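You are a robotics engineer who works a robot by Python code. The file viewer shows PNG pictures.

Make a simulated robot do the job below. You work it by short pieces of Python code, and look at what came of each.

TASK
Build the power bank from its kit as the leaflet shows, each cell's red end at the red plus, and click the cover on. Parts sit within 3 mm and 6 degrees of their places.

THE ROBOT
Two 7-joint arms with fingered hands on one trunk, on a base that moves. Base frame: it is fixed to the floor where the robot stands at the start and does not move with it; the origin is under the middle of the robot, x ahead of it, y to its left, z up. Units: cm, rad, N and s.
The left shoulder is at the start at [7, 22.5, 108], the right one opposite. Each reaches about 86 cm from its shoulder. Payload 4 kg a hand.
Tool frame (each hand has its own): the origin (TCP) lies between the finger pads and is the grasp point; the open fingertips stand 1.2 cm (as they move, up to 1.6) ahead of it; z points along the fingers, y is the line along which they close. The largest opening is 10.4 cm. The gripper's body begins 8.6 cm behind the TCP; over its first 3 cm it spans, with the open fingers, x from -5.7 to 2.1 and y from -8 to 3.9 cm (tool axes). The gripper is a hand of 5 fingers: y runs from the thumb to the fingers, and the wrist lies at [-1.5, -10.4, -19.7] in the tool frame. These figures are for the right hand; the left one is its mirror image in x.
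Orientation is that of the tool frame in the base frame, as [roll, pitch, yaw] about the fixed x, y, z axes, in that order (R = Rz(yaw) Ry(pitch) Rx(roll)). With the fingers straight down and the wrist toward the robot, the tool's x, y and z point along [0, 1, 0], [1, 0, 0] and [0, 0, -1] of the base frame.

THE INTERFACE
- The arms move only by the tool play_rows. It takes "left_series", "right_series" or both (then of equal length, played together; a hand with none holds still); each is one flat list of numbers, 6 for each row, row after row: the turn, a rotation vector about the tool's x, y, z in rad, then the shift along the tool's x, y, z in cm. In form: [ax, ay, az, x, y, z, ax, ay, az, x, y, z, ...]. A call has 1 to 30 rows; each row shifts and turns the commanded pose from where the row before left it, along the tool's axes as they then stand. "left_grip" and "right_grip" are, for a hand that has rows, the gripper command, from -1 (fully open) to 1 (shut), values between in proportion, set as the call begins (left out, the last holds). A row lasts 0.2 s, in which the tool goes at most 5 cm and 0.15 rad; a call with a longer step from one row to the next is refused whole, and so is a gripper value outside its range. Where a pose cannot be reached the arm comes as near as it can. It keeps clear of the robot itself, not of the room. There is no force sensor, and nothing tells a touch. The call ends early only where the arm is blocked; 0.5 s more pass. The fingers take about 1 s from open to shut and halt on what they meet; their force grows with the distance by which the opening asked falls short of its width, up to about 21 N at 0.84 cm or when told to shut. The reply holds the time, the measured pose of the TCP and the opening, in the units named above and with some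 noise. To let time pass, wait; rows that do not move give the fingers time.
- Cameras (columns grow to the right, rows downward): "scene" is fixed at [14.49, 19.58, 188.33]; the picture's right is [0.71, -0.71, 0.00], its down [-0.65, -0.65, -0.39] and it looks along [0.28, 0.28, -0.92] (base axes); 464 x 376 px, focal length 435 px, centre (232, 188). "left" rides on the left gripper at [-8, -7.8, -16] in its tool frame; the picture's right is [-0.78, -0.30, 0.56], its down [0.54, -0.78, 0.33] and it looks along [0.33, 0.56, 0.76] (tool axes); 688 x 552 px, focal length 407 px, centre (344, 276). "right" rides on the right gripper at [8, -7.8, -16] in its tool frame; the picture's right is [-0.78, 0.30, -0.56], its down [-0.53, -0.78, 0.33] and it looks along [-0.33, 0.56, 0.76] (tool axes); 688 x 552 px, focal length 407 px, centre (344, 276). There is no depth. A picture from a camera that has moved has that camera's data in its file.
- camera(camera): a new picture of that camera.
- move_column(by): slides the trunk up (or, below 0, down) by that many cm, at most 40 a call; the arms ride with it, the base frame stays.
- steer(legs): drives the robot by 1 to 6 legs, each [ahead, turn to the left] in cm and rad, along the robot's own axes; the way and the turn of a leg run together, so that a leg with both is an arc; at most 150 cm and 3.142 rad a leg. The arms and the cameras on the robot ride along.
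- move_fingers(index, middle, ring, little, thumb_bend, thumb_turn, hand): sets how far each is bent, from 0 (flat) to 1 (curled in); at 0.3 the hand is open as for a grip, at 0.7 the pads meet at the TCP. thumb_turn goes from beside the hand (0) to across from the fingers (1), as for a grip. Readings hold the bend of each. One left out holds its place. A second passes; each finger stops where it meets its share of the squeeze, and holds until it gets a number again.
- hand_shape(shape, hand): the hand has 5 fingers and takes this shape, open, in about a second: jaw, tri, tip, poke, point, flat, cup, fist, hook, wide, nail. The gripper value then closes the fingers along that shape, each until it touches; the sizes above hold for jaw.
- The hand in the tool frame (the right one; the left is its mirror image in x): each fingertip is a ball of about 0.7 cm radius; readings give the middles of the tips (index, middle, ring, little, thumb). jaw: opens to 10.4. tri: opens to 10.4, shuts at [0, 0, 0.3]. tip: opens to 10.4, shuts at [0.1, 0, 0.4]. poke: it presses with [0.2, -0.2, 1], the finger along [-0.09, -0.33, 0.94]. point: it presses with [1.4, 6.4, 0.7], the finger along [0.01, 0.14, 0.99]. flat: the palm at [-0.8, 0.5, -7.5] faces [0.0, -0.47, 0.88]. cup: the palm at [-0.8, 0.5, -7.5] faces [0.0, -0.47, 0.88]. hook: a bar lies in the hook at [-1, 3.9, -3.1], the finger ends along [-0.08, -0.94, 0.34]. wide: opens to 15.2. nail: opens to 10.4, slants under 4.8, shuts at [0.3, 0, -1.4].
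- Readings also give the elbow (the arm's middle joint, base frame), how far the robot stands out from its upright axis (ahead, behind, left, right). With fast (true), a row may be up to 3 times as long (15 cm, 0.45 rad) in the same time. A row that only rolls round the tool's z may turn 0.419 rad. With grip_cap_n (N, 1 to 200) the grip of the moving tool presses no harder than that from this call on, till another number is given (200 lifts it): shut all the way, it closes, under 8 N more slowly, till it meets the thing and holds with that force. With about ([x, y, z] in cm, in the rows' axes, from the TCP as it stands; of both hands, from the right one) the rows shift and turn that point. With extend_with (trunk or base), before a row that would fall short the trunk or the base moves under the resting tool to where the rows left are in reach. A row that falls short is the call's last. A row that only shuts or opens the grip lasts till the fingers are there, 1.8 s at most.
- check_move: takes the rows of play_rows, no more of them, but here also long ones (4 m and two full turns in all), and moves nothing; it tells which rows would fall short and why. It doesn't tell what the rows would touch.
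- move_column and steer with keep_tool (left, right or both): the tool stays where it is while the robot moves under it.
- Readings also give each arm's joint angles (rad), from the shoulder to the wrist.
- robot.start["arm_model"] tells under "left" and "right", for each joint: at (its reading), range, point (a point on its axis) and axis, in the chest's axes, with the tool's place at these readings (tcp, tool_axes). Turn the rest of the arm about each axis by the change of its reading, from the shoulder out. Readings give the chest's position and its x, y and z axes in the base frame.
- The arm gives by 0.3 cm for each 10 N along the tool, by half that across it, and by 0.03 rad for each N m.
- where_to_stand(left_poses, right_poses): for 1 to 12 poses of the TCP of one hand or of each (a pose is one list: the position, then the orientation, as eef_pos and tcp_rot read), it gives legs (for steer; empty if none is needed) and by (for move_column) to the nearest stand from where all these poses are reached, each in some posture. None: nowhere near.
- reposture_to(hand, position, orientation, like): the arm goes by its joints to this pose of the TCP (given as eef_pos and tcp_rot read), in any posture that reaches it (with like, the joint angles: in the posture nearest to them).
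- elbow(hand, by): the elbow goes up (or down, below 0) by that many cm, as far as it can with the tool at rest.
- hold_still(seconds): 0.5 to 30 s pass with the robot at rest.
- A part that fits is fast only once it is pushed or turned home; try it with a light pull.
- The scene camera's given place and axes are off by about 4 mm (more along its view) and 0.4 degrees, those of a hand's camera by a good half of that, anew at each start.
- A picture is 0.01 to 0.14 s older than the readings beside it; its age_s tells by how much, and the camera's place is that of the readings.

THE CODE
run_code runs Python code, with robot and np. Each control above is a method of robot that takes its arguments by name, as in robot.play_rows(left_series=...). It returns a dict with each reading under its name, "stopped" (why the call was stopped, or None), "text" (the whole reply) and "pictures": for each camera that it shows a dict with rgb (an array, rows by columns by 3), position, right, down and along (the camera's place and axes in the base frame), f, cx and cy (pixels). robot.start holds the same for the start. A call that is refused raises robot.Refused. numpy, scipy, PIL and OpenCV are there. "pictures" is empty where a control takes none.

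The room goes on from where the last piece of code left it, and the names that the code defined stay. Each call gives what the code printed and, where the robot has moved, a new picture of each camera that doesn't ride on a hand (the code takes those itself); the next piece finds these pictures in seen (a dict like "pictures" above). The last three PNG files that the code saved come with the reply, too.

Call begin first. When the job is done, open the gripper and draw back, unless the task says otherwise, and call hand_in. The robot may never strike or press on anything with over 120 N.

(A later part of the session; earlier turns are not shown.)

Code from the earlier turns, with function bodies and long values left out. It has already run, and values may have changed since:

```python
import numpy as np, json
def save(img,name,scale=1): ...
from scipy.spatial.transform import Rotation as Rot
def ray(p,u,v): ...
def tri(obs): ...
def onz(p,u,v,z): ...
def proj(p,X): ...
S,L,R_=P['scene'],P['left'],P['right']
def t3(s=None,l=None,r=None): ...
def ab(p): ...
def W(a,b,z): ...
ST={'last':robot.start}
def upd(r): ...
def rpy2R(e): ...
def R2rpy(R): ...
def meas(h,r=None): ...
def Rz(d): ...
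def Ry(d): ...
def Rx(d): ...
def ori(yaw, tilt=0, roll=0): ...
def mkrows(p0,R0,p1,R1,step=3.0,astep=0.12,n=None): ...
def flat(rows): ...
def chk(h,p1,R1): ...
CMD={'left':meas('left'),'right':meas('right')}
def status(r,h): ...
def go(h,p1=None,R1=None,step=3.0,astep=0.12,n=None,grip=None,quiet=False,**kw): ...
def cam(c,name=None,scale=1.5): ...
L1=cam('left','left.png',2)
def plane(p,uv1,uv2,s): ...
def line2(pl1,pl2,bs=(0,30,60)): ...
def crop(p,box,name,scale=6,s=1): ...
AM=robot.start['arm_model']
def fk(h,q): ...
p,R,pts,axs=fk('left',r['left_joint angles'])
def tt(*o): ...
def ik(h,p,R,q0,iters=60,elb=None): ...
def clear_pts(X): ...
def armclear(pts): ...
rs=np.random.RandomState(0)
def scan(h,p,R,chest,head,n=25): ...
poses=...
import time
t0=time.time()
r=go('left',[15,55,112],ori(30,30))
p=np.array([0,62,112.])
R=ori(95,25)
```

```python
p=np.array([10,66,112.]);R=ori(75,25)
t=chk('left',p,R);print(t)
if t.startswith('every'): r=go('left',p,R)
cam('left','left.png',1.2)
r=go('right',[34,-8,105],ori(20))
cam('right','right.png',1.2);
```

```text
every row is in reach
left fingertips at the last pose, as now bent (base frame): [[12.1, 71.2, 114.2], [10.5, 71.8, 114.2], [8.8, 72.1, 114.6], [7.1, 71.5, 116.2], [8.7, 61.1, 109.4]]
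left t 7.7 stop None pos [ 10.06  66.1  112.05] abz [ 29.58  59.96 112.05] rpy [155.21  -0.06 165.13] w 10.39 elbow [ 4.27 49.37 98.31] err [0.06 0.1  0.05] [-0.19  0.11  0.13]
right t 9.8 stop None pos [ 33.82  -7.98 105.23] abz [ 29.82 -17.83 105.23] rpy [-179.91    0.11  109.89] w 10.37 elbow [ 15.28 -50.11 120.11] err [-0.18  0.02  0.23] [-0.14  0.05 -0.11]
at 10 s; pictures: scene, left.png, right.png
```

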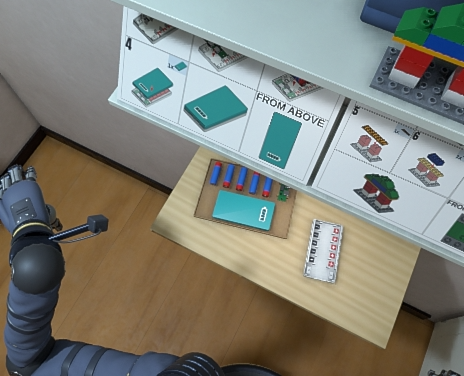

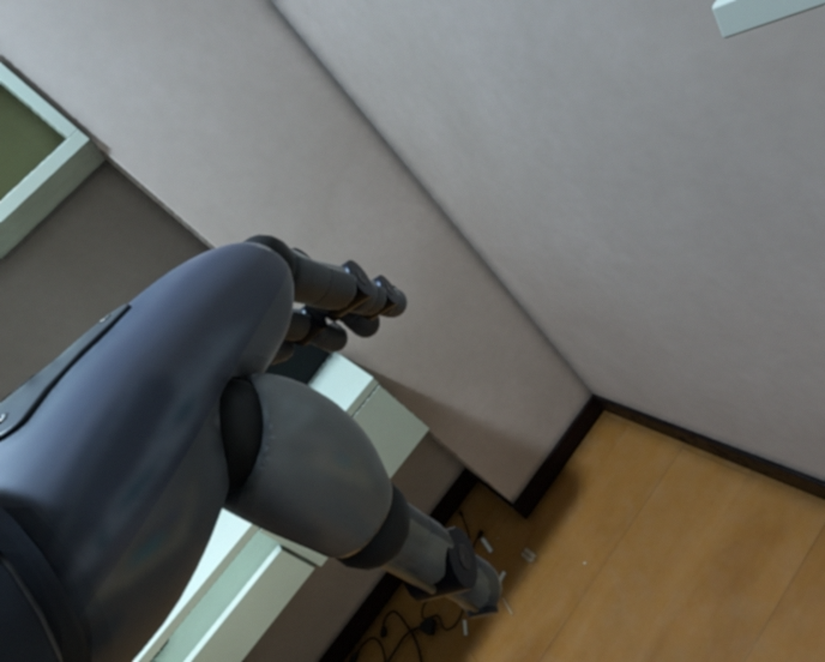

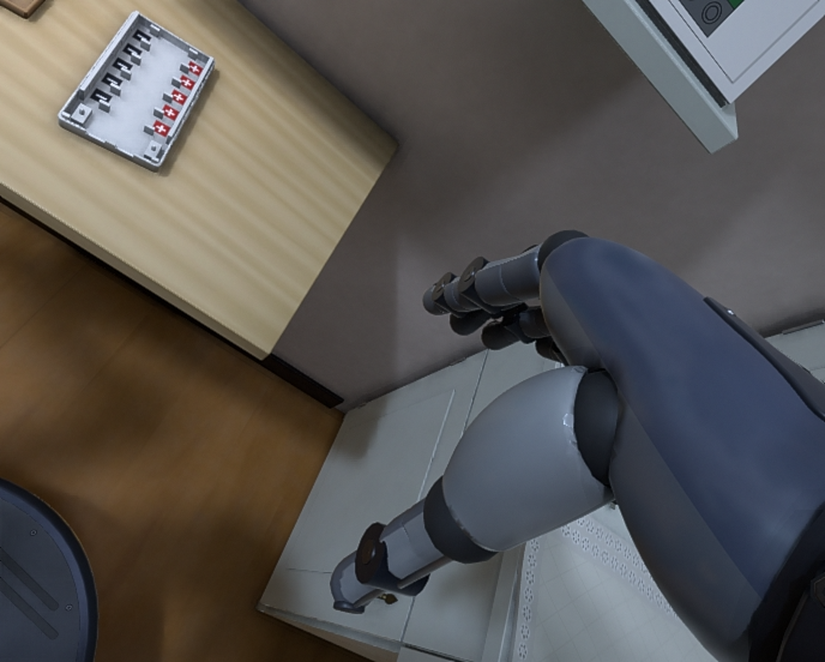

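```python
R2=cam('right')
for uv in [(345,410),(260,608),(272,355)]: print(ab(onz(R2,uv[0]/1.2,uv[1]/1.2,0)))
print(ab(onz(R_,405/1.5,515/1.5,0)),ab(onz(R_,378/1.5,772/1.5,0)))
print(tt((R2,712,153,1.2),(R2,712,153,1.2)) if 0 else ab(onz(R2,712/1.2,153/1.2,110)))
for uv in [(0,480),(60,530),(97,620)]: print('base rim',onz(R2,uv[0]/1.2,uv[1]/1.2,25))
print(ST['last']['text'])
```

```text
[ 76.46 -50.3    0.  ]
[ 26.14 -52.39   0.  ]
[ 78.44 -25.39   0.  ]
[ 75.97 -51.07   0.  ] [ 25.47 -52.27   0.  ]
[ 60.49 -31.13 110.  ]
base rim [24.68  9.51 25.  ]
base rim [25.48 -1.67 25.  ]
base rim [ 21.1  -15.46  25.  ]
clock: 9.8
left_eef_pos: [10.06, 66.06, 112.06]
left_tcp_rot: [2.707, -0.003, 2.881]
left_width: 10.39
left_shape: jaw
left_bend: [0.3, 0.3, 0.3, 0.3, 0.3, 0.97]
left_fingertips: [[-0.63, 5.84, 0.23], [1.13, 5.85, 0.41], [2.81, 5.98, 0.0], [4.31, 5.66, -1.88], [0.03, -5.93, 0.2]]
left_joint angles: [-1.018, 0.857, 2.196, 2.224, 0.871, -1.897, 0.555]
left_elbow: [-10.82, 48.34, 98.53]
right_eef_pos: [33.82, -7.98, 105.23]
right_tcp_rot: [-3.14, 0.002, 1.918]
right_width: 10.37
right_shape: jaw
right_bend: [0.3, 0.3, 0.3, 0.3, 0.3, 0.97]
right_fingertips: [[0.59, 5.85, 0.36], [-1.06, 5.85, 0.39], [-2.8, 5.95, 0.03], [-4.35, 5.62, -1.91], [0.04, -5.91, 0.26]]
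right_joint angles: [2.03, 0.731, -1.257, 2.431, -1.513, 1.592, -1.738]
right_elbow: [29.72, -43.14, 120.11]
right joints allow a turn about the tool's z of: [5.236, -1.047]
trunk travel left (down, up): [-57.5, 36.5]
robot x, y, heading: [0.24, 0.12, -0.002]
stands out: [41.6, 27.0, 73.0, 50.3]
chest position: [0.13, -0.01, 107.99]
chest axes: [[1.0, 0.0, -0.0001], [0.0, 1.0, -0.0001], [0.0001, 0.0001, 1.0]]
at 10 s; pictures: none, as the robot has not moved
```

```python
p=np.array([30,32,110.]);R=ori(-10,30)
t=chk('left',p,R);print(t)
if t.startswith('every'): r=go('left',p,R)
p=np.array([30,-18,110.]);R=ori(30,30)
t=chk('right',p,R);print(t)
if t.startswith('every'): r=go('right',p,R)
print(r['text'])
```

```text
left hand would fall short: row 7, 8, 9, 10 (row 7: joint 4 at its end (1 is at the shoulder); short by 3.6 cm and 0.14 rad; the last pose is in reach with the trunk moved by -5.0 cm; with extend_with the robot looks for a place from which the rows are in reach)
left fingertips at the last pose, as now bent (base frame): [[35.0, 30.4, 112.6], [35.4, 32.1, 112.6], [35.6, 33.8, 113.0], [34.7, 35.5, 114.5], [25.1, 32.8, 106.9]]
right hand would fall short: row 1, 2, 3, 4 (row 1: joint 4 at its end (1 is at the shoulder); short by 0.8 cm and 0.035 rad; the last pose is in reach with the trunk moved by -10.0 cm; with extend_with the robot looks for a place from which the rows are in reach)
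right fingertips at the last pose, as now bent (base frame): [[34.3, -14.9, 112.5], [35.3, -16.3, 112.5], [36.0, -17.9, 112.8], [35.8, -19.8, 114.4], [25.8, -20.6, 106.8]]
clock: 9.8
left_eef_pos: [10.06, 66.06, 112.06]
left_tcp_rot: [2.707, -0.003, 2.881]
left_width: 10.39
left_shape: jaw
left_bend: [0.3, 0.3, 0.3, 0.3, 0.3, 0.97]
left_fingertips: [[-0.63, 5.84, 0.23], [1.13, 5.85, 0.41], [2.81, 5.98, 0.0], [4.31, 5.66, -1.88], [0.03, -5.93, 0.2]]
left_joint angles: [-1.018, 0.857, 2.196, 2.224, 0.871, -1.897, 0.555]
left_elbow: [-10.82, 48.34, 98.53]
right_eef_pos: [33.82, -7.98, 105.23]
right_tcp_rot: [-3.14, 0.002, 1.918]
right_width: 10.37
right_shape: jaw
right_bend: [0.3, 0.3, 0.3, 0.3, 0.3, 0.97]
right_fingertips: [[0.59, 5.85, 0.36], [-1.06, 5.85, 0.39], [-2.8, 5.95, 0.03], [-4.35, 5.62, -1.91], [0.04, -5.91, 0.26]]
right_joint angles: [2.03, 0.731, -1.257, 2.431, -1.513, 1.592, -1.738]
right_elbow: [29.72, -43.14, 120.11]
right joints allow a turn about the tool's z of: [5.236, -1.047]
trunk travel left (down, up): [-57.5, 36.5]
robot x, y, heading: [0.24, 0.12, -0.002]
stands out: [41.6, 27.0, 73.0, 50.3]
chest position: [0.13, -0.01, 107.99]
chest axes: [[1.0, 0.0, -0.0001], [0.0, 1.0, -0.0001], [0.0001, 0.0001, 1.0]]
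at 10 s; pictures: scene
```

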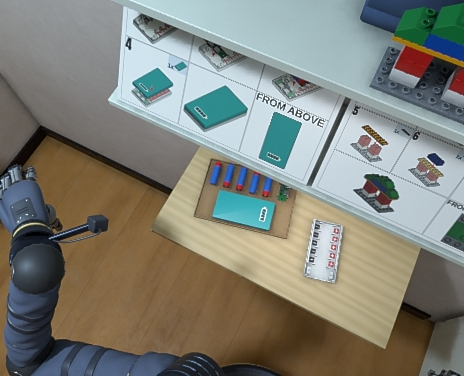

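```python
ch=np.array([0,0,108.])
for h,p,R in [('right',[34,-8,105],ori(20)),('right',[34,0,108],ori(60,40)),('right',[30,5,115],ori(70,50)),('right',[28,-45,112],ori(0,40)),('left',[36,5,112],ori(-50,45)),('left',[34,38,103],ori(0))]:
    o=scan(h,np.array(p,float),R,ch,0,25)
    print(h,p)
    for x in sorted(o,key=lambda x:x[2][2])[:3]:
        e=W(*x[2]);print('   ',round(x[0],2),x[1],e,'r',np.hypot(e[0],e[1]).round(1))
```

```text
right [34, -8, 105]
    0.0 [ 1.6   0.53 -0.82  2.43  1.49 -2.01  1.39] [ 36.16 -37.93 110.17] r 52.4
    0.07 [ 1.66  0.58 -0.89  2.43  1.52 -1.93  1.4 ] [ 35.27 -39.2  111.84] r 52.7
    0.08 [ 1.72  0.61 -0.95  2.43  1.54 -1.87  1.4 ] [ 34.38 -40.23 113.37] r 52.9
right [34, 0, 108]
right [30, 5, 115]
right [28, -45, 112]
    0.11 [ 0.14  0.91  1.49  2.4   1.57 -1.88  0.18] [  9.79 -49.84  89.6 ] r 50.8
    0.04 [ 0.21  0.91  1.45  2.4  -1.58  1.92 -2.96] [ 11.12 -49.76  89.73] r 51.0
    0.04 [ 0.21  0.91  1.45  2.4  -1.58  1.92 -2.96] [ 11.13 -49.76  89.73] r 51.0
left [36, 5, 112]
left [34, 38, 103]
    0.11 [ 0.09  1.26  0.78  2.37  1.53 -1.9   0.6 ] [ 9.15 54.37 99.57] r 55.1
    0.15 [-0.59  1.36  1.35  2.37 -1.54  1.69 -2.54] [  4.63  55.17 103.72] r 55.4
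    0.15 [ 2.46  1.77 -1.71  2.37  1.6  -1.67  0.6 ] [  4.23  55.2  104.15] r 55.4
at 10 s; pictures: none, as the robot has not moved
```

```python
def sync(r):
    upd(r)
    for h in CMD: CMD[h]=meas(h,r)
    return r
def chestR(r): return np.array(r['chest axes']).T
def armpts(h,r=None):
    r=r or ST['last']; return fk(h,r[h+'_joint angles'])[2]@chestR(r).T+np.array(r['chest position'])
def report(r=None):
    r=r or ST['last']
    print('base',r['robot x, y, heading'],'chest',ab(r['chest position']),'stop',r['stopped'])
    for h in ('left','right'):
        pts=armpts(h,r);print(h,'tcp',ab(r[h+'_eef_pos']),'elbow',ab(pts[3]),'wrist',ab(pts[5]),'clear(shelf,wall,table)',armclear(pts),'q',np.array(r[h+'_joint angles']))
r=go('left',[22,68,112],ori(55,20))
r=sync(robot.elbow(hand='right',by=-6));report()
r=sync(robot.move_column(by=-16));report()
```

```text
left t 11.3 stop None pos [ 22.1   68.05 112.12] abz [ 41.64  58.18 112.12] rpy [160.14  -0.4  144.96] w 10.39 elbow [ 12.19  51.75 100.22] err [0.1  0.05 0.12] [ 0.11  0.41 -0.04]
base [0.24, 0.12, -0.002] chest [ -0.02   0.08 108.19] stop None
left tcp [ 41.6   58.15 112.17] elbow [ 12.13  51.46 100.27] wrist [ 27.59  49.23 127.12] clear(shelf,wall,table) [25.71 47.41 33.77] q [-0.89  1.09  1.96  2.    0.96 -1.78  0.42]
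right tcp [ 29.8  -17.85 105.25] elbow [ 20.43 -48.7  113.98] wrist [ 19.41 -19.71 125.09] clear(shelf,wall,table) [33.52 54.57 46.45] q [ 1.74  0.62 -0.95  2.43 -1.59  1.86 -1.73]
base [0.24, 0.12, -0.002] chest [-0.03 -0.01 91.8 ] stop None
left tcp [41.73 58.11 96.06] elbow [12.31 51.43 84.09] wrist [ 27.61  49.16 111.03] clear(shelf,wall,table) [25.69 47.39 25.56] q [-0.89  1.1   1.97  1.99  0.96 -1.79  0.42]
right tcp [ 29.83 -17.8   89.38] elbow [ 20.55 -48.64  97.73] wrist [ 19.36 -19.75 109.1 ] clear(shelf,wall,table) [33.85 54.45 33.83] q [ 1.74  0.61 -0.94  2.42 -1.58  1.87 -1.74]
at 15 s; pictures: scene
```

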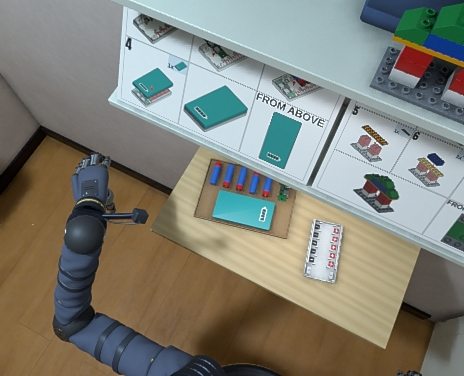

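```python
pts=armpts('right')
for base in (np.zeros(3),W(8.4,17.6,0)):
    print(min(armclear(pts@Rz(t).T+base)[0] for t in range(0,86,3)),min(armclear(pts@Rz(t).T+base)[2] for t in range(0,86,3)))
r=sync(robot.steer(legs=[[0,np.radians(40)]],keep_tool='left'));report()
```

```text
11.540831542488583 13.136648948319802
8.224442406014079 11.481509549822771
base [0.19, -0.16, 0.701] chest [ 0.01  0.02 92.03] stop None
left tcp [41.69 58.08 96.05] elbow [-0.23 55.66 99.3 ] wrist [ 27.71  49.12 111.21] clear(shelf,wall,table) [25.59 47.29 31.89] q [-1.09  2.01  1.57  1.76  1.09 -1.32  0.89]
right tcp [34.31  5.5  89.39] elbow [ 47.08 -24.    97.81] wrist [ 27.61  -2.61 109.15] clear(shelf,wall,table) [13.68 27.92 15.75] q [ 1.74  0.61 -0.95  2.42 -1.59  1.87 -1.74]
at 21 s; pictures: scene
```

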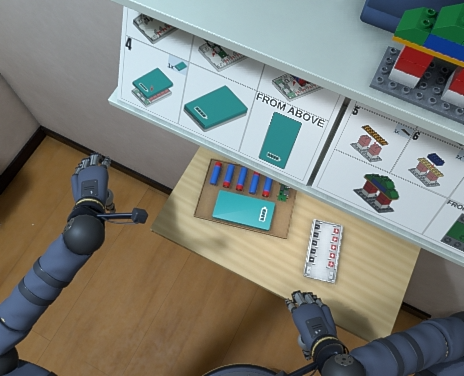

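```python
r=sync(robot.steer(legs=[[0,np.radians(43)]],keep_tool='left'));report()
if not r['stopped'] and abs(r['chest position'][2]-92)<1.5:
    r=sync(robot.steer(legs=[[19,0]],keep_tool='left'));report()
```

```text
base [-0.13, 0.53, 1.007] chest [ 0.03 -0.01 92.03] stop None
left tcp [41.72 58.09 96.05] elbow [ -2.11  52.09 103.21] wrist [ 27.75  49.15 111.26] clear(shelf,wall,table) [25.55 47.25 31.92] q [-1.14  2.47  1.52  1.49  1.15 -1.14  0.9 ]
right tcp [31.18 15.4  89.29] elbow [52.11 -8.87 97.79] wrist [ 27.15   5.76 109.12] clear(shelf,wall,table) [11.65 22.89 13.52] q [ 1.74  0.61 -0.95  2.42 -1.59  1.87 -1.74]
base [10.2, 15.83, 1.002] chest [14.45 12.05 91.92] stop None
left tcp [41.52 58.04 95.99] elbow [  1.63  64.42 103.8 ] wrist [ 27.57  48.99 111.15] clear(shelf,wall,table) [25.73 47.43 31.89] q [-0.95  2.18  1.58  2.19  1.23 -1.42  1.22]
right tcp [45.46 27.43 89.25] elbow [66.51  3.21 97.72] wrist [ 41.6   17.86 109.13] clear(shelf,wall,table) [ 5.68  8.49 10.97] q [ 1.74  0.61 -0.95  2.42 -1.58  1.87 -1.74]
at 29 s; pictures: scene
```

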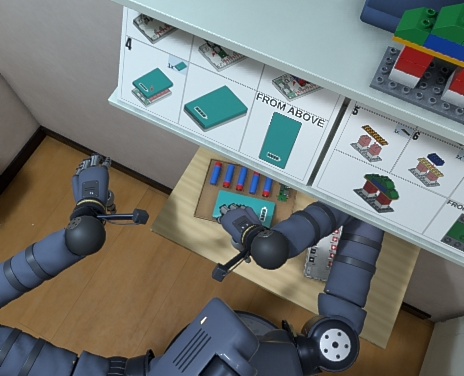

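```python
print(r['text'])
c=np.array(r['chest position']);c[2]=0
pts=armpts('right')
for t in range(0,-70,-5): print(t,armclear((pts-c)@Rz(t).T+c))
save(seen['scene']['rgb'],'scene.png',3)
```

```text
clock: 28.8
left_eef_pos: [22.03, 67.88, 95.99]
left_tcp_rot: [2.798, -0.002, 2.539]
left_width: 10.39
left_shape: jaw
left_bend: [0.3, 0.3, 0.3, 0.3, 0.3, 0.97]
left_fingertips: [[-0.63, 5.84, 0.23], [1.13, 5.85, 0.41], [2.81, 5.98, 0.0], [4.31, 5.66, -1.88], [0.03, -5.93, 0.2]]
left_joint angles: [-0.951, 2.176, 1.576, 2.187, 1.234, -1.424, 1.22]
left_elbow: [-17.7, 61.71, 103.82]
right_eef_pos: [35.04, 39.89, 89.25]
right_tcp_rot: [-3.137, 0.004, 2.916]
right_width: 10.37
right_shape: jaw
right_bend: [0.3, 0.3, 0.3, 0.3, 0.3, 0.97]
right_fingertips: [[0.59, 5.85, 0.36], [-1.06, 5.85, 0.39], [-2.8, 5.95, 0.03], [-4.35, 5.62, -1.91], [0.04, -5.91, 0.26]]
right_joint angles: [1.738, 0.609, -0.946, 2.419, -1.585, 1.873, -1.737]
right_elbow: [62.6, 23.27, 97.8]
trunk travel left (down, up): [-41.4, 52.6]
robot x, y, heading: [10.2, 15.83, 1.002]
stands out: [57.0, 27.0, 54.8, 47.7]
chest position: [10.13, 15.86, 91.92]
chest axes: [[0.5399, 0.8417, -0.0005], [-0.8417, 0.5399, 0.0], [0.0002, 0.0004, 1.0]]
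0 [ 5.68  8.49 10.97]
-5 [ 5.72  9.46 11.08]
-10 [ 5.91 10.81 11.35]
-15 [ 6.27 12.55 11.59]
-20 [ 6.76 14.65 11.94]
-25 [ 7.46 17.1  12.24]
-30 [ 8.49 19.88 12.67]
-35 [ 9.78 22.97 13.24]
-40 [11.5  26.35 14.37]
-45 [13.59 29.99 16.04]
-50 [15.97 33.86 18.17]
-55 [18.34 37.93 20.61]
-60 [20.27 41.95 23.23]
-65 [22.14 43.82 25.39]
at 29 s; pictures: scene.png
```

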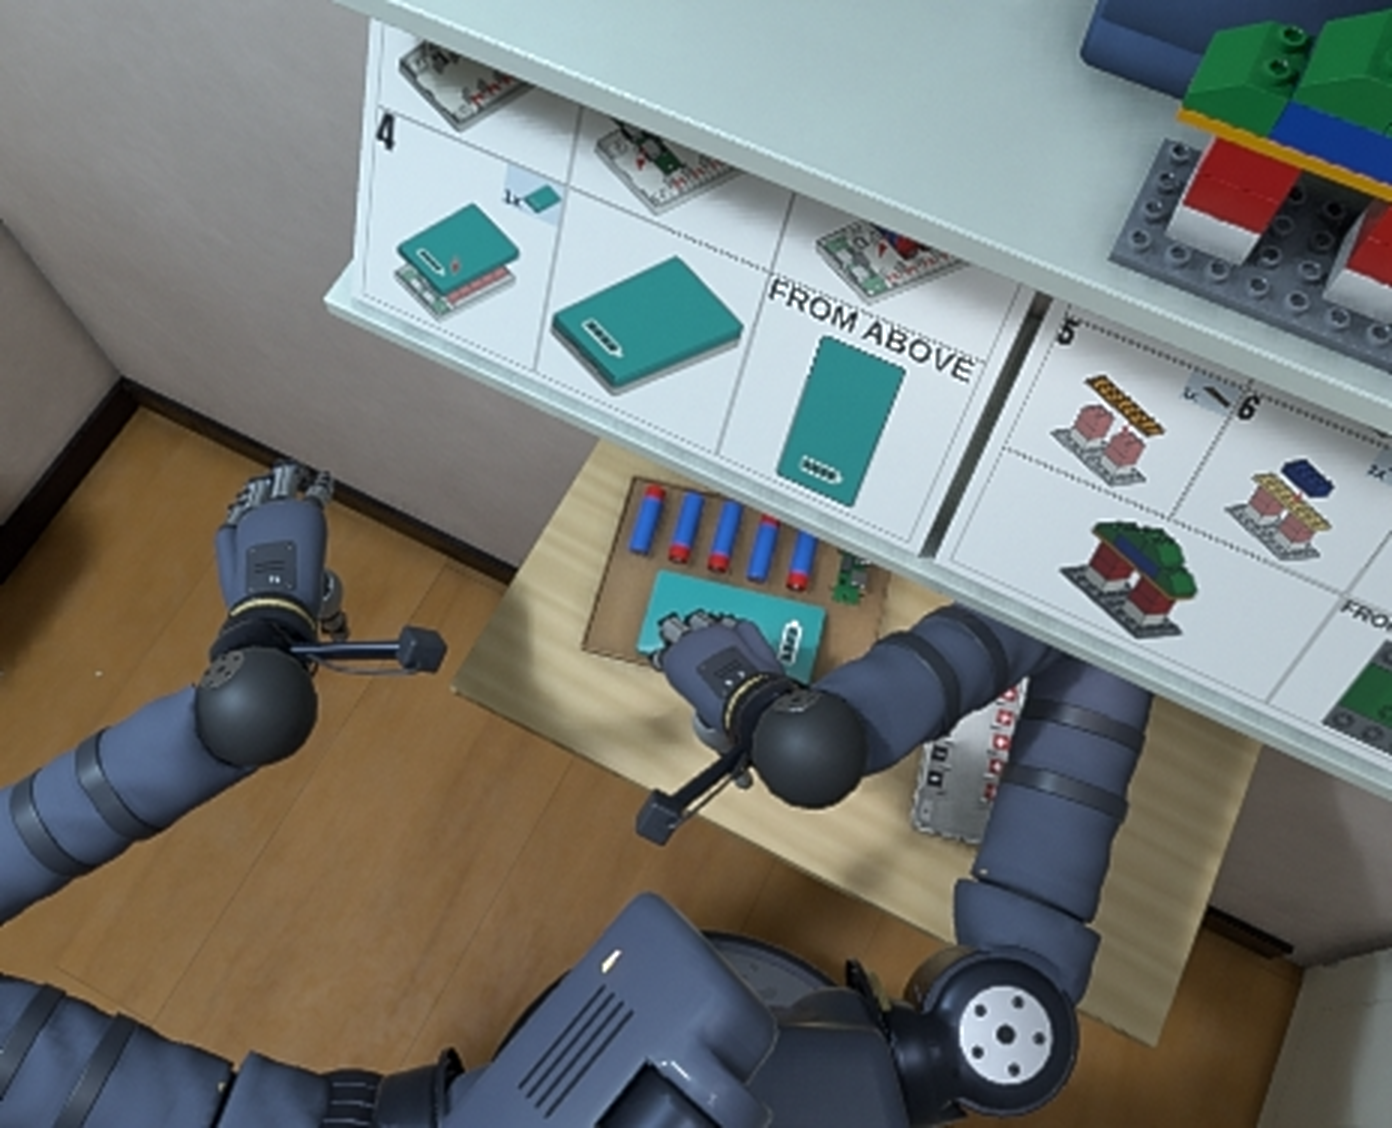

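```python
r=sync(robot.steer(legs=[[0,np.radians(-35)]],keep_tool='left'));report();print([l for l in r['text'].split('\n') if ':' not in l or 'short' in l])
if abs(np.degrees(r['robot x, y, heading'][2])-22.4)<3:
    r=sync(robot.steer(legs=[[0,np.radians(-32)]],keep_tool='left'));report()
```

```text
base [9.8, 15.93, 0.391] chest [14.33 12.01 92.19] stop None
left tcp [41.42 57.87 96.  ] elbow [14.52 67.61 89.9 ] wrist [ 27.37  48.95 111.15] clear(shelf,wall,table) [25.93 47.63 23.43] q [-0.63  1.42  1.74  2.47  1.35 -2.01  0.99]
right tcp [48.78  6.77 89.26] elbow [ 51.97 -25.13  97.77] wrist [ 39.9    1.18 109.06] clear(shelf,wall,table) [ 9.84 23.03 13.43] q [ 1.73  0.61 -0.95  2.43 -1.59  1.87 -1.73]
[]
base [9.71, 15.75, 0.033] chest [14.54 12.01 92.08] stop None
left tcp [41.57 57.76 96.11] elbow [16.   62.17 85.61] wrist [ 27.58  48.97 111.24] clear(shelf,wall,table) [25.72 47.42 16.6 ] q [-1.16  0.88  2.54  2.44  1.51 -2.01  0.74]
right tcp [44.87 -4.9  89.29] elbow [ 36.87 -35.87  97.81] wrist [ 34.71  -7.04 109.18] clear(shelf,wall,table) [18.42 38.13 20.82] q [ 1.74  0.61 -0.95  2.42 -1.59  1.87 -1.73]
at 38 s; pictures: scene
```

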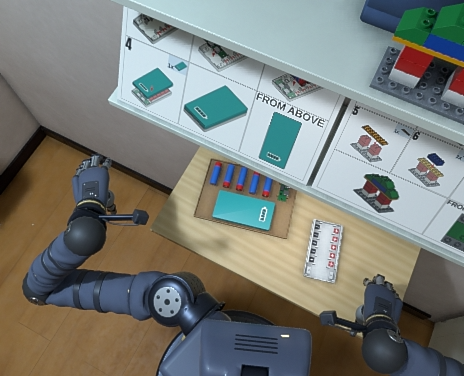

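```python
r=sync(robot.steer(legs=[[-9,0]],keep_tool='left'));report()
r=sync(robot.steer(legs=[[0,np.radians(33)]],keep_tool='left'));report()
```

```text
base [8.57, 15.63, 0.033] chest [12.75 12.42 92.28] stop None
left tcp [41.53 57.93 95.96] elbow [15.36 63.02 85.95] wrist [ 27.37  48.97 110.92] clear(shelf,wall,table) [25.93 47.63 18.18] q [-1.15  0.92  2.48  2.46  1.46 -2.    0.78]
right tcp [43.2  -4.44 89.15] elbow [ 35.11 -35.52  97.73] wrist [ 32.96  -6.64 108.99] clear(shelf,wall,table) [20.17 39.89 21.88] q [ 1.73  0.61 -0.95  2.43 -1.59  1.87 -1.73]
base [8.49, 15.63, 0.612] chest [12.95 12.45 92.25] stop None
left tcp [41.5  57.9  95.91] elbow [ 9.06 68.64 95.74] wrist [ 27.63  48.93 110.97] clear(shelf,wall,table) [25.67 47.37 29.49] q [-1.18  1.73  2.01  2.4   1.25 -1.79  1.15]
right tcp [47.52 14.95 89.33] elbow [ 57.87 -15.35  97.83] wrist [ 40.2    7.63 109.04] clear(shelf,wall,table) [ 7.88 17.13 12.57] q [ 1.73  0.61 -0.95  2.43 -1.59  1.87 -1.73]
at 45 s; pictures: scene
```

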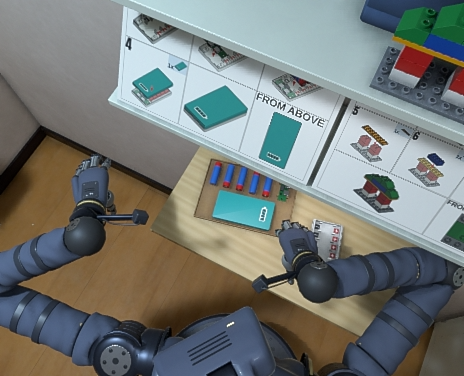

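```python
R3=cam('right','right.png',2)
L3=cam('left','left.png',1.5)
print(ab(R3['position']))
```

```text
[ 36.53  16.79 105.11]
at 45 s; pictures: right.png, left.png
```

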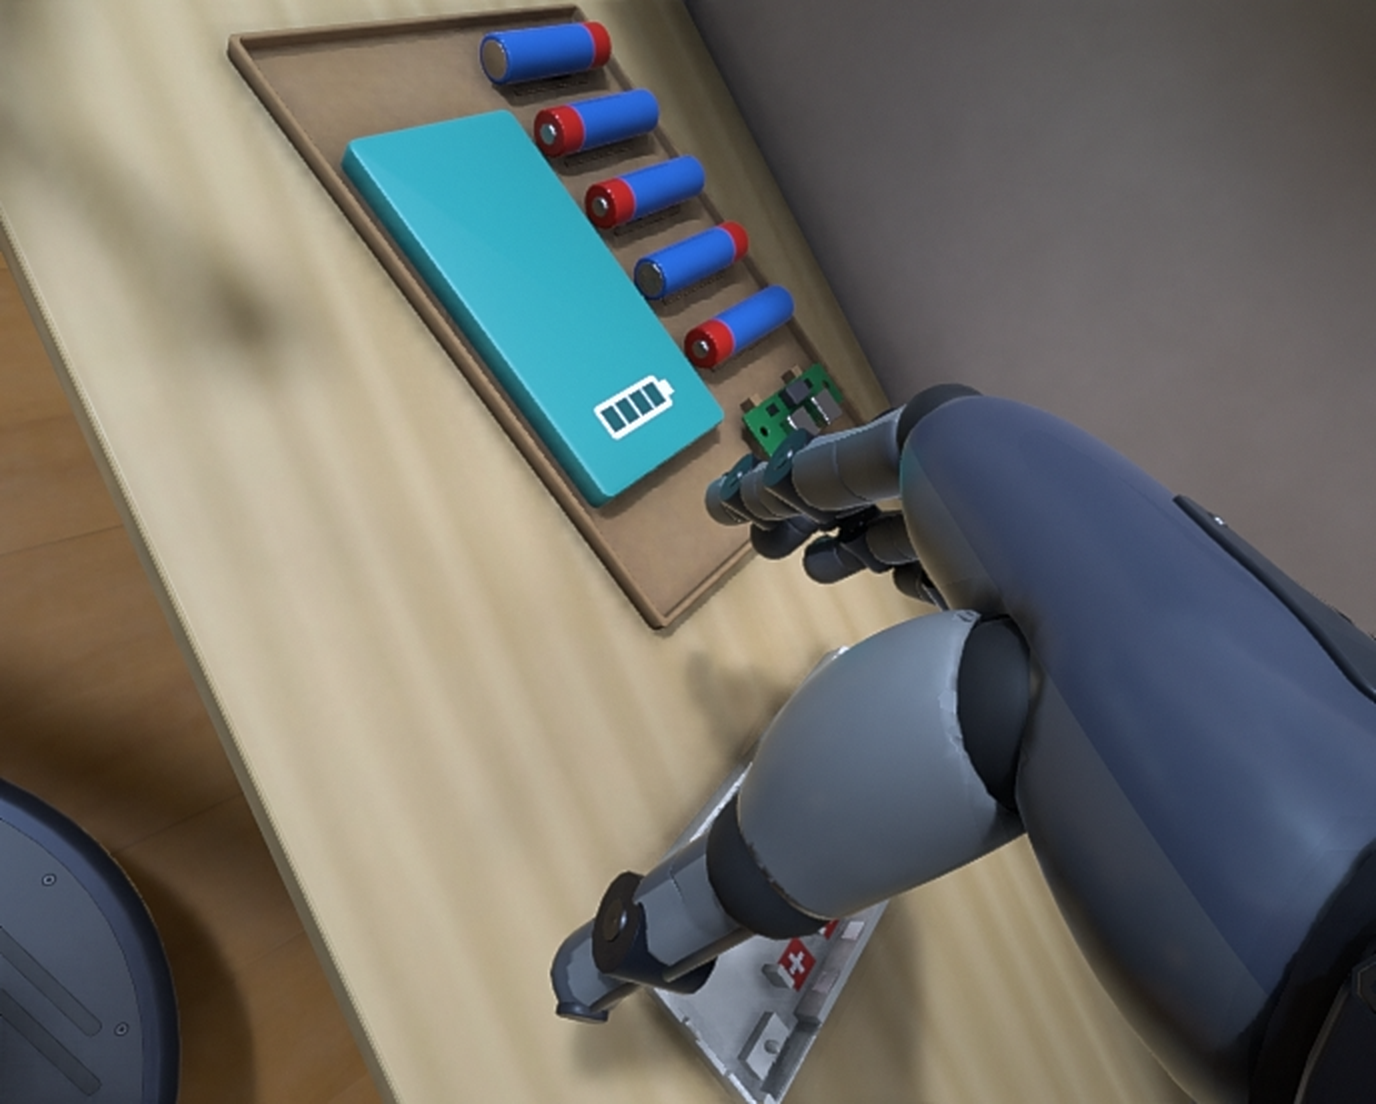

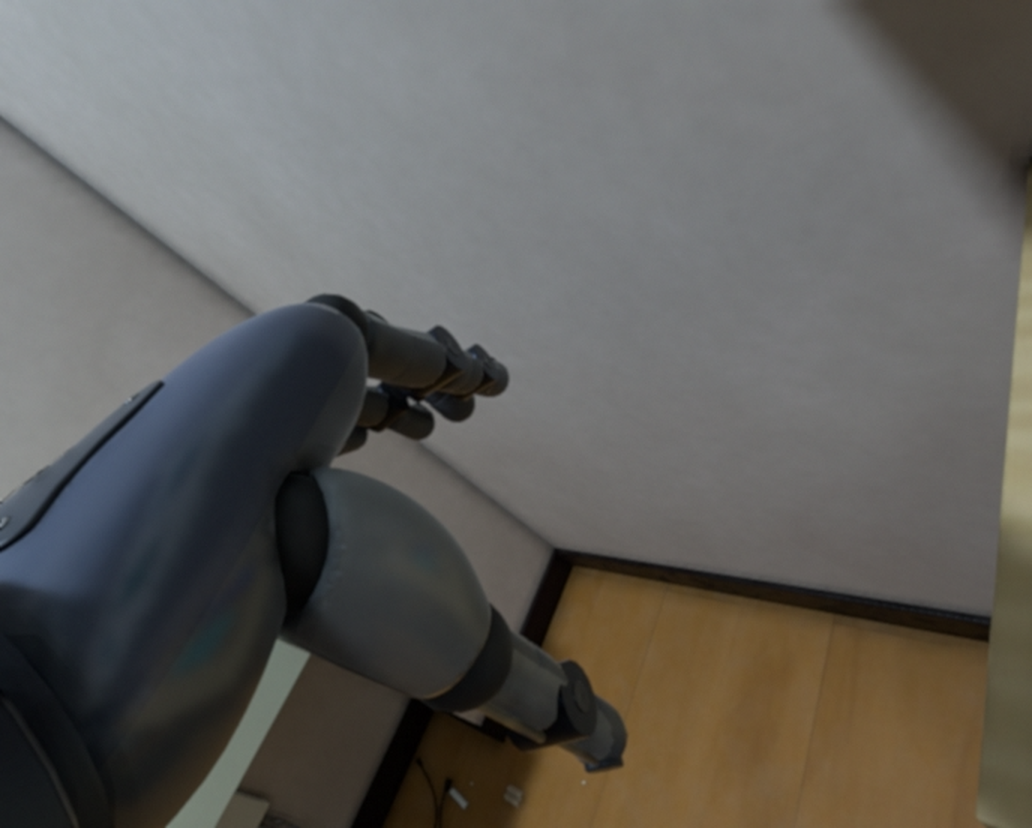

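```python
r=sync(robot.steer(legs=[[0,np.radians(-13)]]));report()
RL3=R3
for chz in (92,100,106):
    chest=np.array(r['chest position']);chest[2]=chz;head=np.degrees(r['robot x, y, heading'][2])
    print(chz)
    for h,p,y in poses:
        o=scan(h,p,ori(y),chest,head,12)
        print(' ',h,ab(p),y,len(o),*( [round(o[0][0],2),*o[0][1:]] if o else []))
```

```text
base [8.24, 15.59, 0.381] chest [12.95 12.42 92.25] stop None
left tcp [51.17 50.09 96.08] elbow [21.92 68.03 95.76] wrist [ 35.51  44.62 111.01] clear(shelf,wall,table) [17.79 39.49 23.76] q [-1.18  1.73  2.01  2.4   1.25 -1.79  1.15]
right tcp [47.15  6.96 89.25] elbow [ 50.36 -24.87  97.83] wrist [ 38.39   1.53 109.04] clear(shelf,wall,table) [10.9  24.64 13.8 ] q [ 1.73  0.61 -0.95  2.43 -1.59  1.87 -1.73]
92
  left [62.5 37.8 82. ] -60 11 0.65 [ 1.77  1.01 -1.54  1.65 -1.    1.29  2.35] [35.24 63.47 95.83] [ 8.28 13.28 17.17]
  left [65.5 27.  82. ] -60 6 0.42 [ 2.11  0.68 -2.06  1.6   2.44 -0.95 -0.82] [ 40.24  56.37 105.  ] [ 6.77 10.28 19.72]
  left [62.  9. 83.] 31 2 0.12 [ 1.7   0.08 -1.37  1.74 -2.06  1.89 -1.46] [50.85 38.49 96.61] [ 7.5  23.5  13.03]
  left [53.  7. 83.] 31 1 0.04 [ 1.79  0.   -1.39  1.94  1.25 -1.97  1.98] [50.48 35.88 99.43] [10.85 24.52 14.81]
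  left [55. 30. 82.] 30 7 0.17 [ 2.31  0.77 -1.97  2.34  1.38 -1.37  1.7 ] [ 35.71  58.3  108.2 ] [12.09 30.52 19.72]
  left [55.7  7.  83. ] -59 7 0.43 [ 1.29  0.18 -0.91  1.84  1.36 -1.58  0.09] [49.71 41.89 84.15] [ 7.28 20.27  2.15]
  right [61.5 41.3 82. ] 120 5 0.11 [ 1.8  -0.29 -1.62  0.79  2.22 -1.13 -0.71] [50.95  3.94 99.02] [ 8.28  9.8  14.13]
  right [66.  22.5 82. ] 120 6 0.62 [ 1.55  0.23 -1.22  1.27  1.84 -1.39 -0.66] [ 54.49 -12.68  92.01] [ 8.28  5.3  10.01]
  right [62.  9. 83.] 31 8 0.3 [ 1.57  0.59 -1.2   2.09  1.12 -1.71  1.22] [ 51.17 -24.25  92.65] [ 7.36 22.82 10.81]
  right [50.  6. 83.] 31 7 0.03 [ 2.01  0.73 -1.51  2.49 -1.73  1.55 -1.53] [ 46.38 -28.32 103.16] [ 9.73 28.62 17.02]
100
  left [62.5 37.8 82. ] -60 11 0.8 [ 1.49  1.03 -1.41  1.7   2.   -1.21 -0.83] [34.98 63.86 98.78] [ 8.28 13.28 19.07]
  left [65.5 27.  82. ] -60 11 0.87 [ 1.62  0.76 -1.59  1.64  1.98 -1.04 -0.65] [ 41.83  58.52 101.19] [ 8.28 10.28 19.4 ]
  left [62.  9. 83.] 31 1 0.48 [ 1.87  0.08 -1.78  1.79 -1.93  1.52 -1.24] [ 49.8   38.31 109.48] [ 3.53 23.5  20.72]
  left [53.  7. 83.] 31 4 0.29 [ 1.84 -0.   -1.67  1.99  1.23 -1.72  2.14] [ 50.21  35.56 108.52] [ 3.42 24.79 20.72]
  left [55. 30. 82.] 30 2 0.04 [-1.12  2.37  1.16  2.4   1.08 -1.4   1.83] [ 39.37  58.64 110.28] [11.82 30.52 19.72]
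  left [55.7  7.  83. ] -59 7 0.62 [ 1.97  0.32 -1.93  1.89  1.83 -0.61  0.07] [ 47.18  46.25 111.77] [ 3.56 20.27 20.72]
  right [61.5 41.3 82. ] 120 9 0.14 [ 1.59 -0.26 -1.53  0.86  1.95 -1.08 -0.68] [ 52.06   3.29 100.58] [ 8.28  9.8  18.37]
  right [66.  22.5 82. ] 120 4 0.67 [ 1.7   0.27 -1.73  1.32 -0.95  1.01  2.31] [ 54.08 -14.14 103.96] [ 6.04  5.3  19.72]
  right [62.  9. 83.] 31 4 0.27 [ 1.23  0.57 -1.11  2.15 -2.3   1.74 -1.98] [ 50.16 -23.72  91.35] [ 7.36 22.82 11.57]
  right [50.  6. 83.] 31 0
106
  left [62.5 37.8 82. ] -60 9 0.42 [ 1.89  0.96 -2.15  1.69 -0.82  0.84  2.05] [ 35.97  62.75 111.41] [ 4.85 13.28 19.72]
  left [65.5 27.  82. ] -60 7 0.8 [ 1.19  0.71 -1.15  1.64  1.66 -1.21 -0.63] [41.26 57.33 96.98] [ 8.28 10.28 16.27]
  left [62.  9. 83.] 31 9 0.42 [ 1.87  0.02 -1.95  1.79  1.16 -1.38  2.02] [ 50.08  36.57 114.92] [ 2.65 23.5  20.72]
  left [53.  7. 83.] 31 2 0.13 [ 1.52  0.   -1.64  1.99  0.94 -1.88  2.08] [ 51.27  35.8  104.1 ] [ 6.24 23.73 20.72]
  left [55. 30. 82.] 30 10 0.12 [ 1.06  0.78 -1.21  2.39  0.65 -1.82  1.48] [38.52 58.86 94.59] [12.09 30.52 14.34]
  left [55.7  7.  83. ] -59 6 0.45 [ 0.86  0.16 -0.88  1.89  1.02 -1.56 -0.12] [43.6  40.83 85.49] [ 7.28 20.27  3.49]
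  right [61.5 41.3 82. ] 120 5 0.12 [ 1.36 -0.28 -1.34  0.85  1.63 -1.13 -0.7 ] [ 51.3    3.68 100.03] [ 8.28  9.8  18.03]
  right [66.  22.5 82. ] 120 5 0.64 [ 1.26  0.24 -1.21  1.31  1.63 -1.27 -0.75] [ 53.1  -13.16  96.69] [ 8.28  5.3  14.69]
  right [62.  9. 83.] 31 5 0.37 [ 1.18  0.62 -1.26  2.15  0.73 -1.6   1.21] [ 48.99 -25.04  95.97] [ 7.36 22.82 15.61]
  right [50.  6. 83.] 31 0
at 46 s; pictures: scene
```

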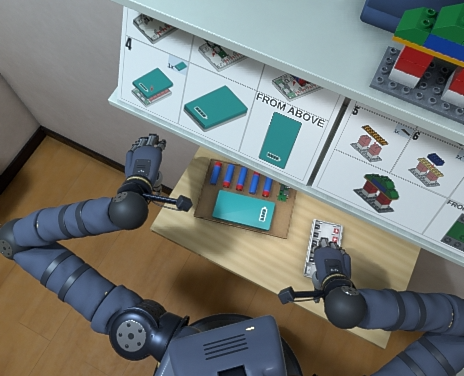

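```python
r=sync(robot.steer(legs=[[-6,0]]));report()
r=sync(robot.move_column(by=6,keep_tool='both'));report()
R4=cam('right','right.png',2)
```

```text
base [3.15, 13.59, 0.382] chest [ 7.05 11.96 92.29] stop None
left tcp [45.15 49.85 95.96] elbow [15.99 67.57 95.78] wrist [ 29.59  44.17 111.03] clear(shelf,wall,table) [23.71 45.41 28.35] q [-1.18  1.73  2.01  2.4   1.25 -1.79  1.15]
right tcp [41.39  6.66 89.22] elbow [ 44.47 -25.31  97.86] wrist [ 32.5    1.08 109.07] clear(shelf,wall,table) [14.9  30.53 15.71] q [ 1.73  0.61 -0.95  2.43 -1.59  1.87 -1.73]
base [3.16, 13.59, 0.382] chest [ 6.93 11.92 96.1 ] stop None
left tcp [45.24 49.89 95.93] elbow [13.68 67.8  98.5 ] wrist [ 29.5   44.16 110.97] clear(shelf,wall,table) [23.8  45.5  29.76] q [-1.15  1.65  1.85  2.48  1.18 -1.7   1.2 ]
right tcp [41.36  6.67 89.22] elbow [ 44.46 -25.84  99.23] wrist [ 32.35   1.04 109.05] clear(shelf,wall,table) [13.93 30.54 17.72] q [ 1.65  0.63 -1.02  2.51 -1.7   1.84 -1.7 ]
at 49 s; pictures: scene, right.png
```

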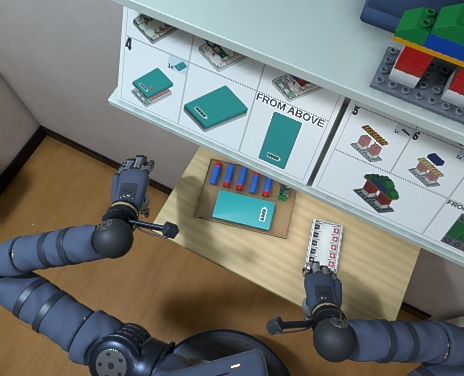

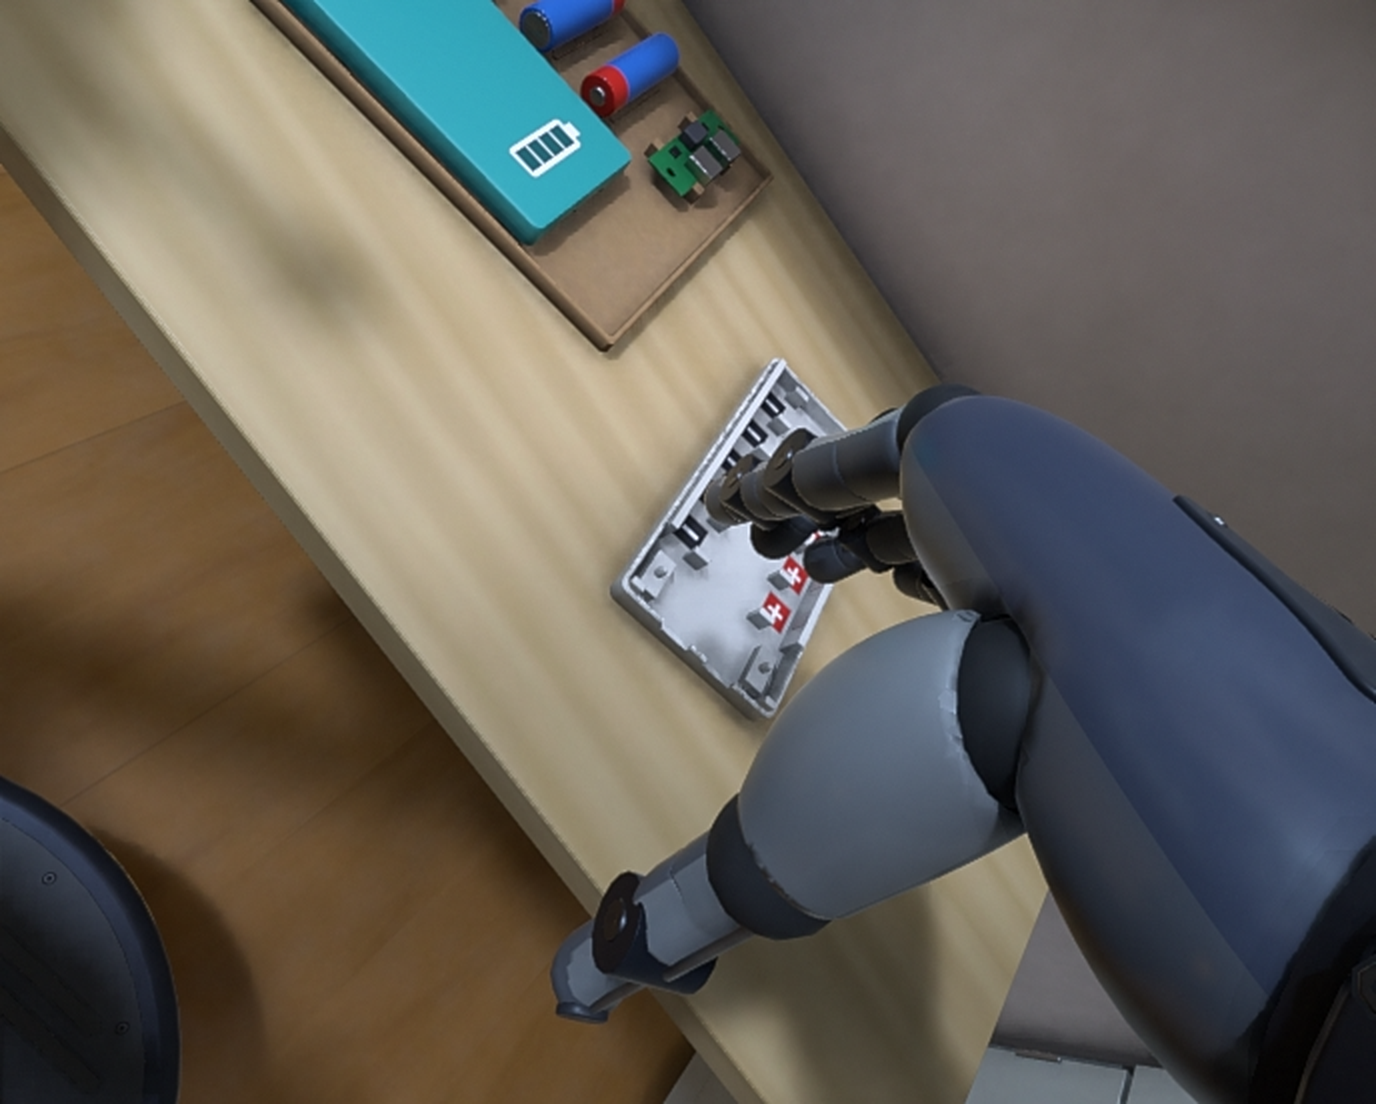

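```python
def armclear2(h,r=None):
    pts=armpts(h,r)
    fa=np.array([pts[3]+(pts[5]-pts[3])*t for t in np.linspace(0,1,16)]);rf=np.linspace(4.8,3.9,16)
    ua=np.array([pts[1]+(pts[3]-pts[1])*t for t in np.linspace(0,1,16)]);ru=np.full(16,5.0)
    return (clear_pts(np.r_[fa,ua])-np.r_[rf,ru][:,None]).min(0)
def interp(p0,R0,p1,R1,t):
    return p0+(p1-p0)*t,R0@Rot.from_rotvec(Rot.from_matrix(R0.T@R1).as_rotvec()*t).as_matrix()
class Halt(Exception): pass
def sgo(h,p1,R1=None,chunk=6,achunk=18,minc=0.8,quiet=False,**kw):
    p0,R0=CMD[h];p1=np.array(p1,float);R1=R0 if R1 is None else R1
    rows=mkrows(p0,R0,p1,R1,step=4,astep=0.14)
    t=robot.check_move(**{h+'_series':flat(rows[:30])})['text']
    if not t.startswith('every'): raise Halt(t)
    ang=np.degrees(Rot.from_matrix(R0.T@R1).magnitude())
    n=max(1,int(np.ceil(max(np.linalg.norm(p1-p0)/chunk,ang/achunk))))
    prev=armclear2(h)
    for i in range(1,n+1):
        p,R=interp(p0,R0,p1,R1,i/n)
        r=go(h,p,R,quiet=True,**kw)
        c=armclear2(h)
        if r['stopped'] or 'short' in r['text']: print(r['text']);report();raise Halt('stopped')
        if i<n and (np.minimum(c,2*c-prev)<minc).any() and (c<prev-0.05)[np.minimum(c,2*c-prev)<minc].any():
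            report();raise Halt(f'clearance {c} {prev} at {i}/{n}')
        prev=c
    if not quiet: status(r,h);print('   clear',c,'q',np.array(r[h+'_joint angles']))
    return r
sgo('right',W(44,-6,86),ori(20))
sgo('right',W(54,-6,84.5),ori(20))
R5=cam('right','right.png',2)
```

```text
Traceback (most recent call last):
  File "code25", line 28, in <module>
    sgo('right',W(44,-6,86),ori(20))
    ~~~^^^^^^^^^^^^^^^^^^^^^^^^^^^^^
  File "code25", line 14, in sgo
    if not t.startswith('every'): raise Halt(t)
                                  ^^^^^^^^^^^^^
Halt: right hand would fall short: row 1, 2, 3, 4 (row 1: joint 4 at its end (1 is at the shoulder); short by 2.8 cm and 0.07 rad; the last pose is in reach with the trunk moved by -10.0 cm; with extend_with the robot looks for a place from which the rows are in reach)
right fingertips at the last pose, as now bent (base frame): [[49.0, 10.2, 85.7], [49.6, 8.6, 85.6], [50.2, 7.0, 86.0], [50.6, 5.5, 87.9], [38.2, 5.6, 85.8]]
at 49 s; pictures: scene
```

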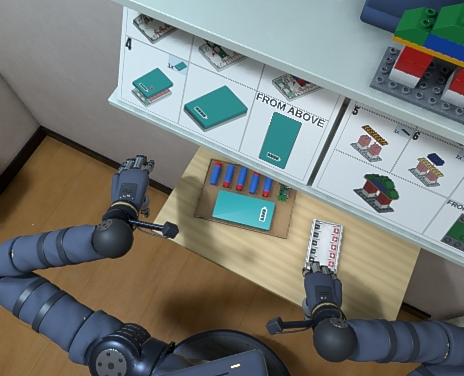

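```python
sgo('right',W(52,3,86),ori(25))
sgo('right',W(56,-4,84),ori(20))
R5=cam('right','right.png',2)
```

```text
right t 51.6 stop None pos [48.54 18.58 85.97] abz [51.89  3.03 85.97] rpy [-179.97   -0.06  114.94] w 10.37 elbow [ 41.68 -29.9   98.33] err [-0.12 -0.   -0.03] [ 0.04  0.05 -0.06]
   clear [ 8.37 28.19 13.8 ] q [ 1.63  0.79 -1.27  2.31 -1.96  1.71 -1.76]
right t 53.3 stop None pos [54.55 13.16 83.95] abz [55.98 -3.95 83.95] rpy [-179.74    0.    110.12] w 10.37 elbow [ 37.09 -35.39  96.31] err [-0.04  0.04 -0.05] [-0.09  0.25  0.12]
   clear [ 6.11 25.52 14.29] q [ 1.55  1.   -1.28  2.25 -2.02  1.59 -1.91]
at 53 s; pictures: scene, right.png
```

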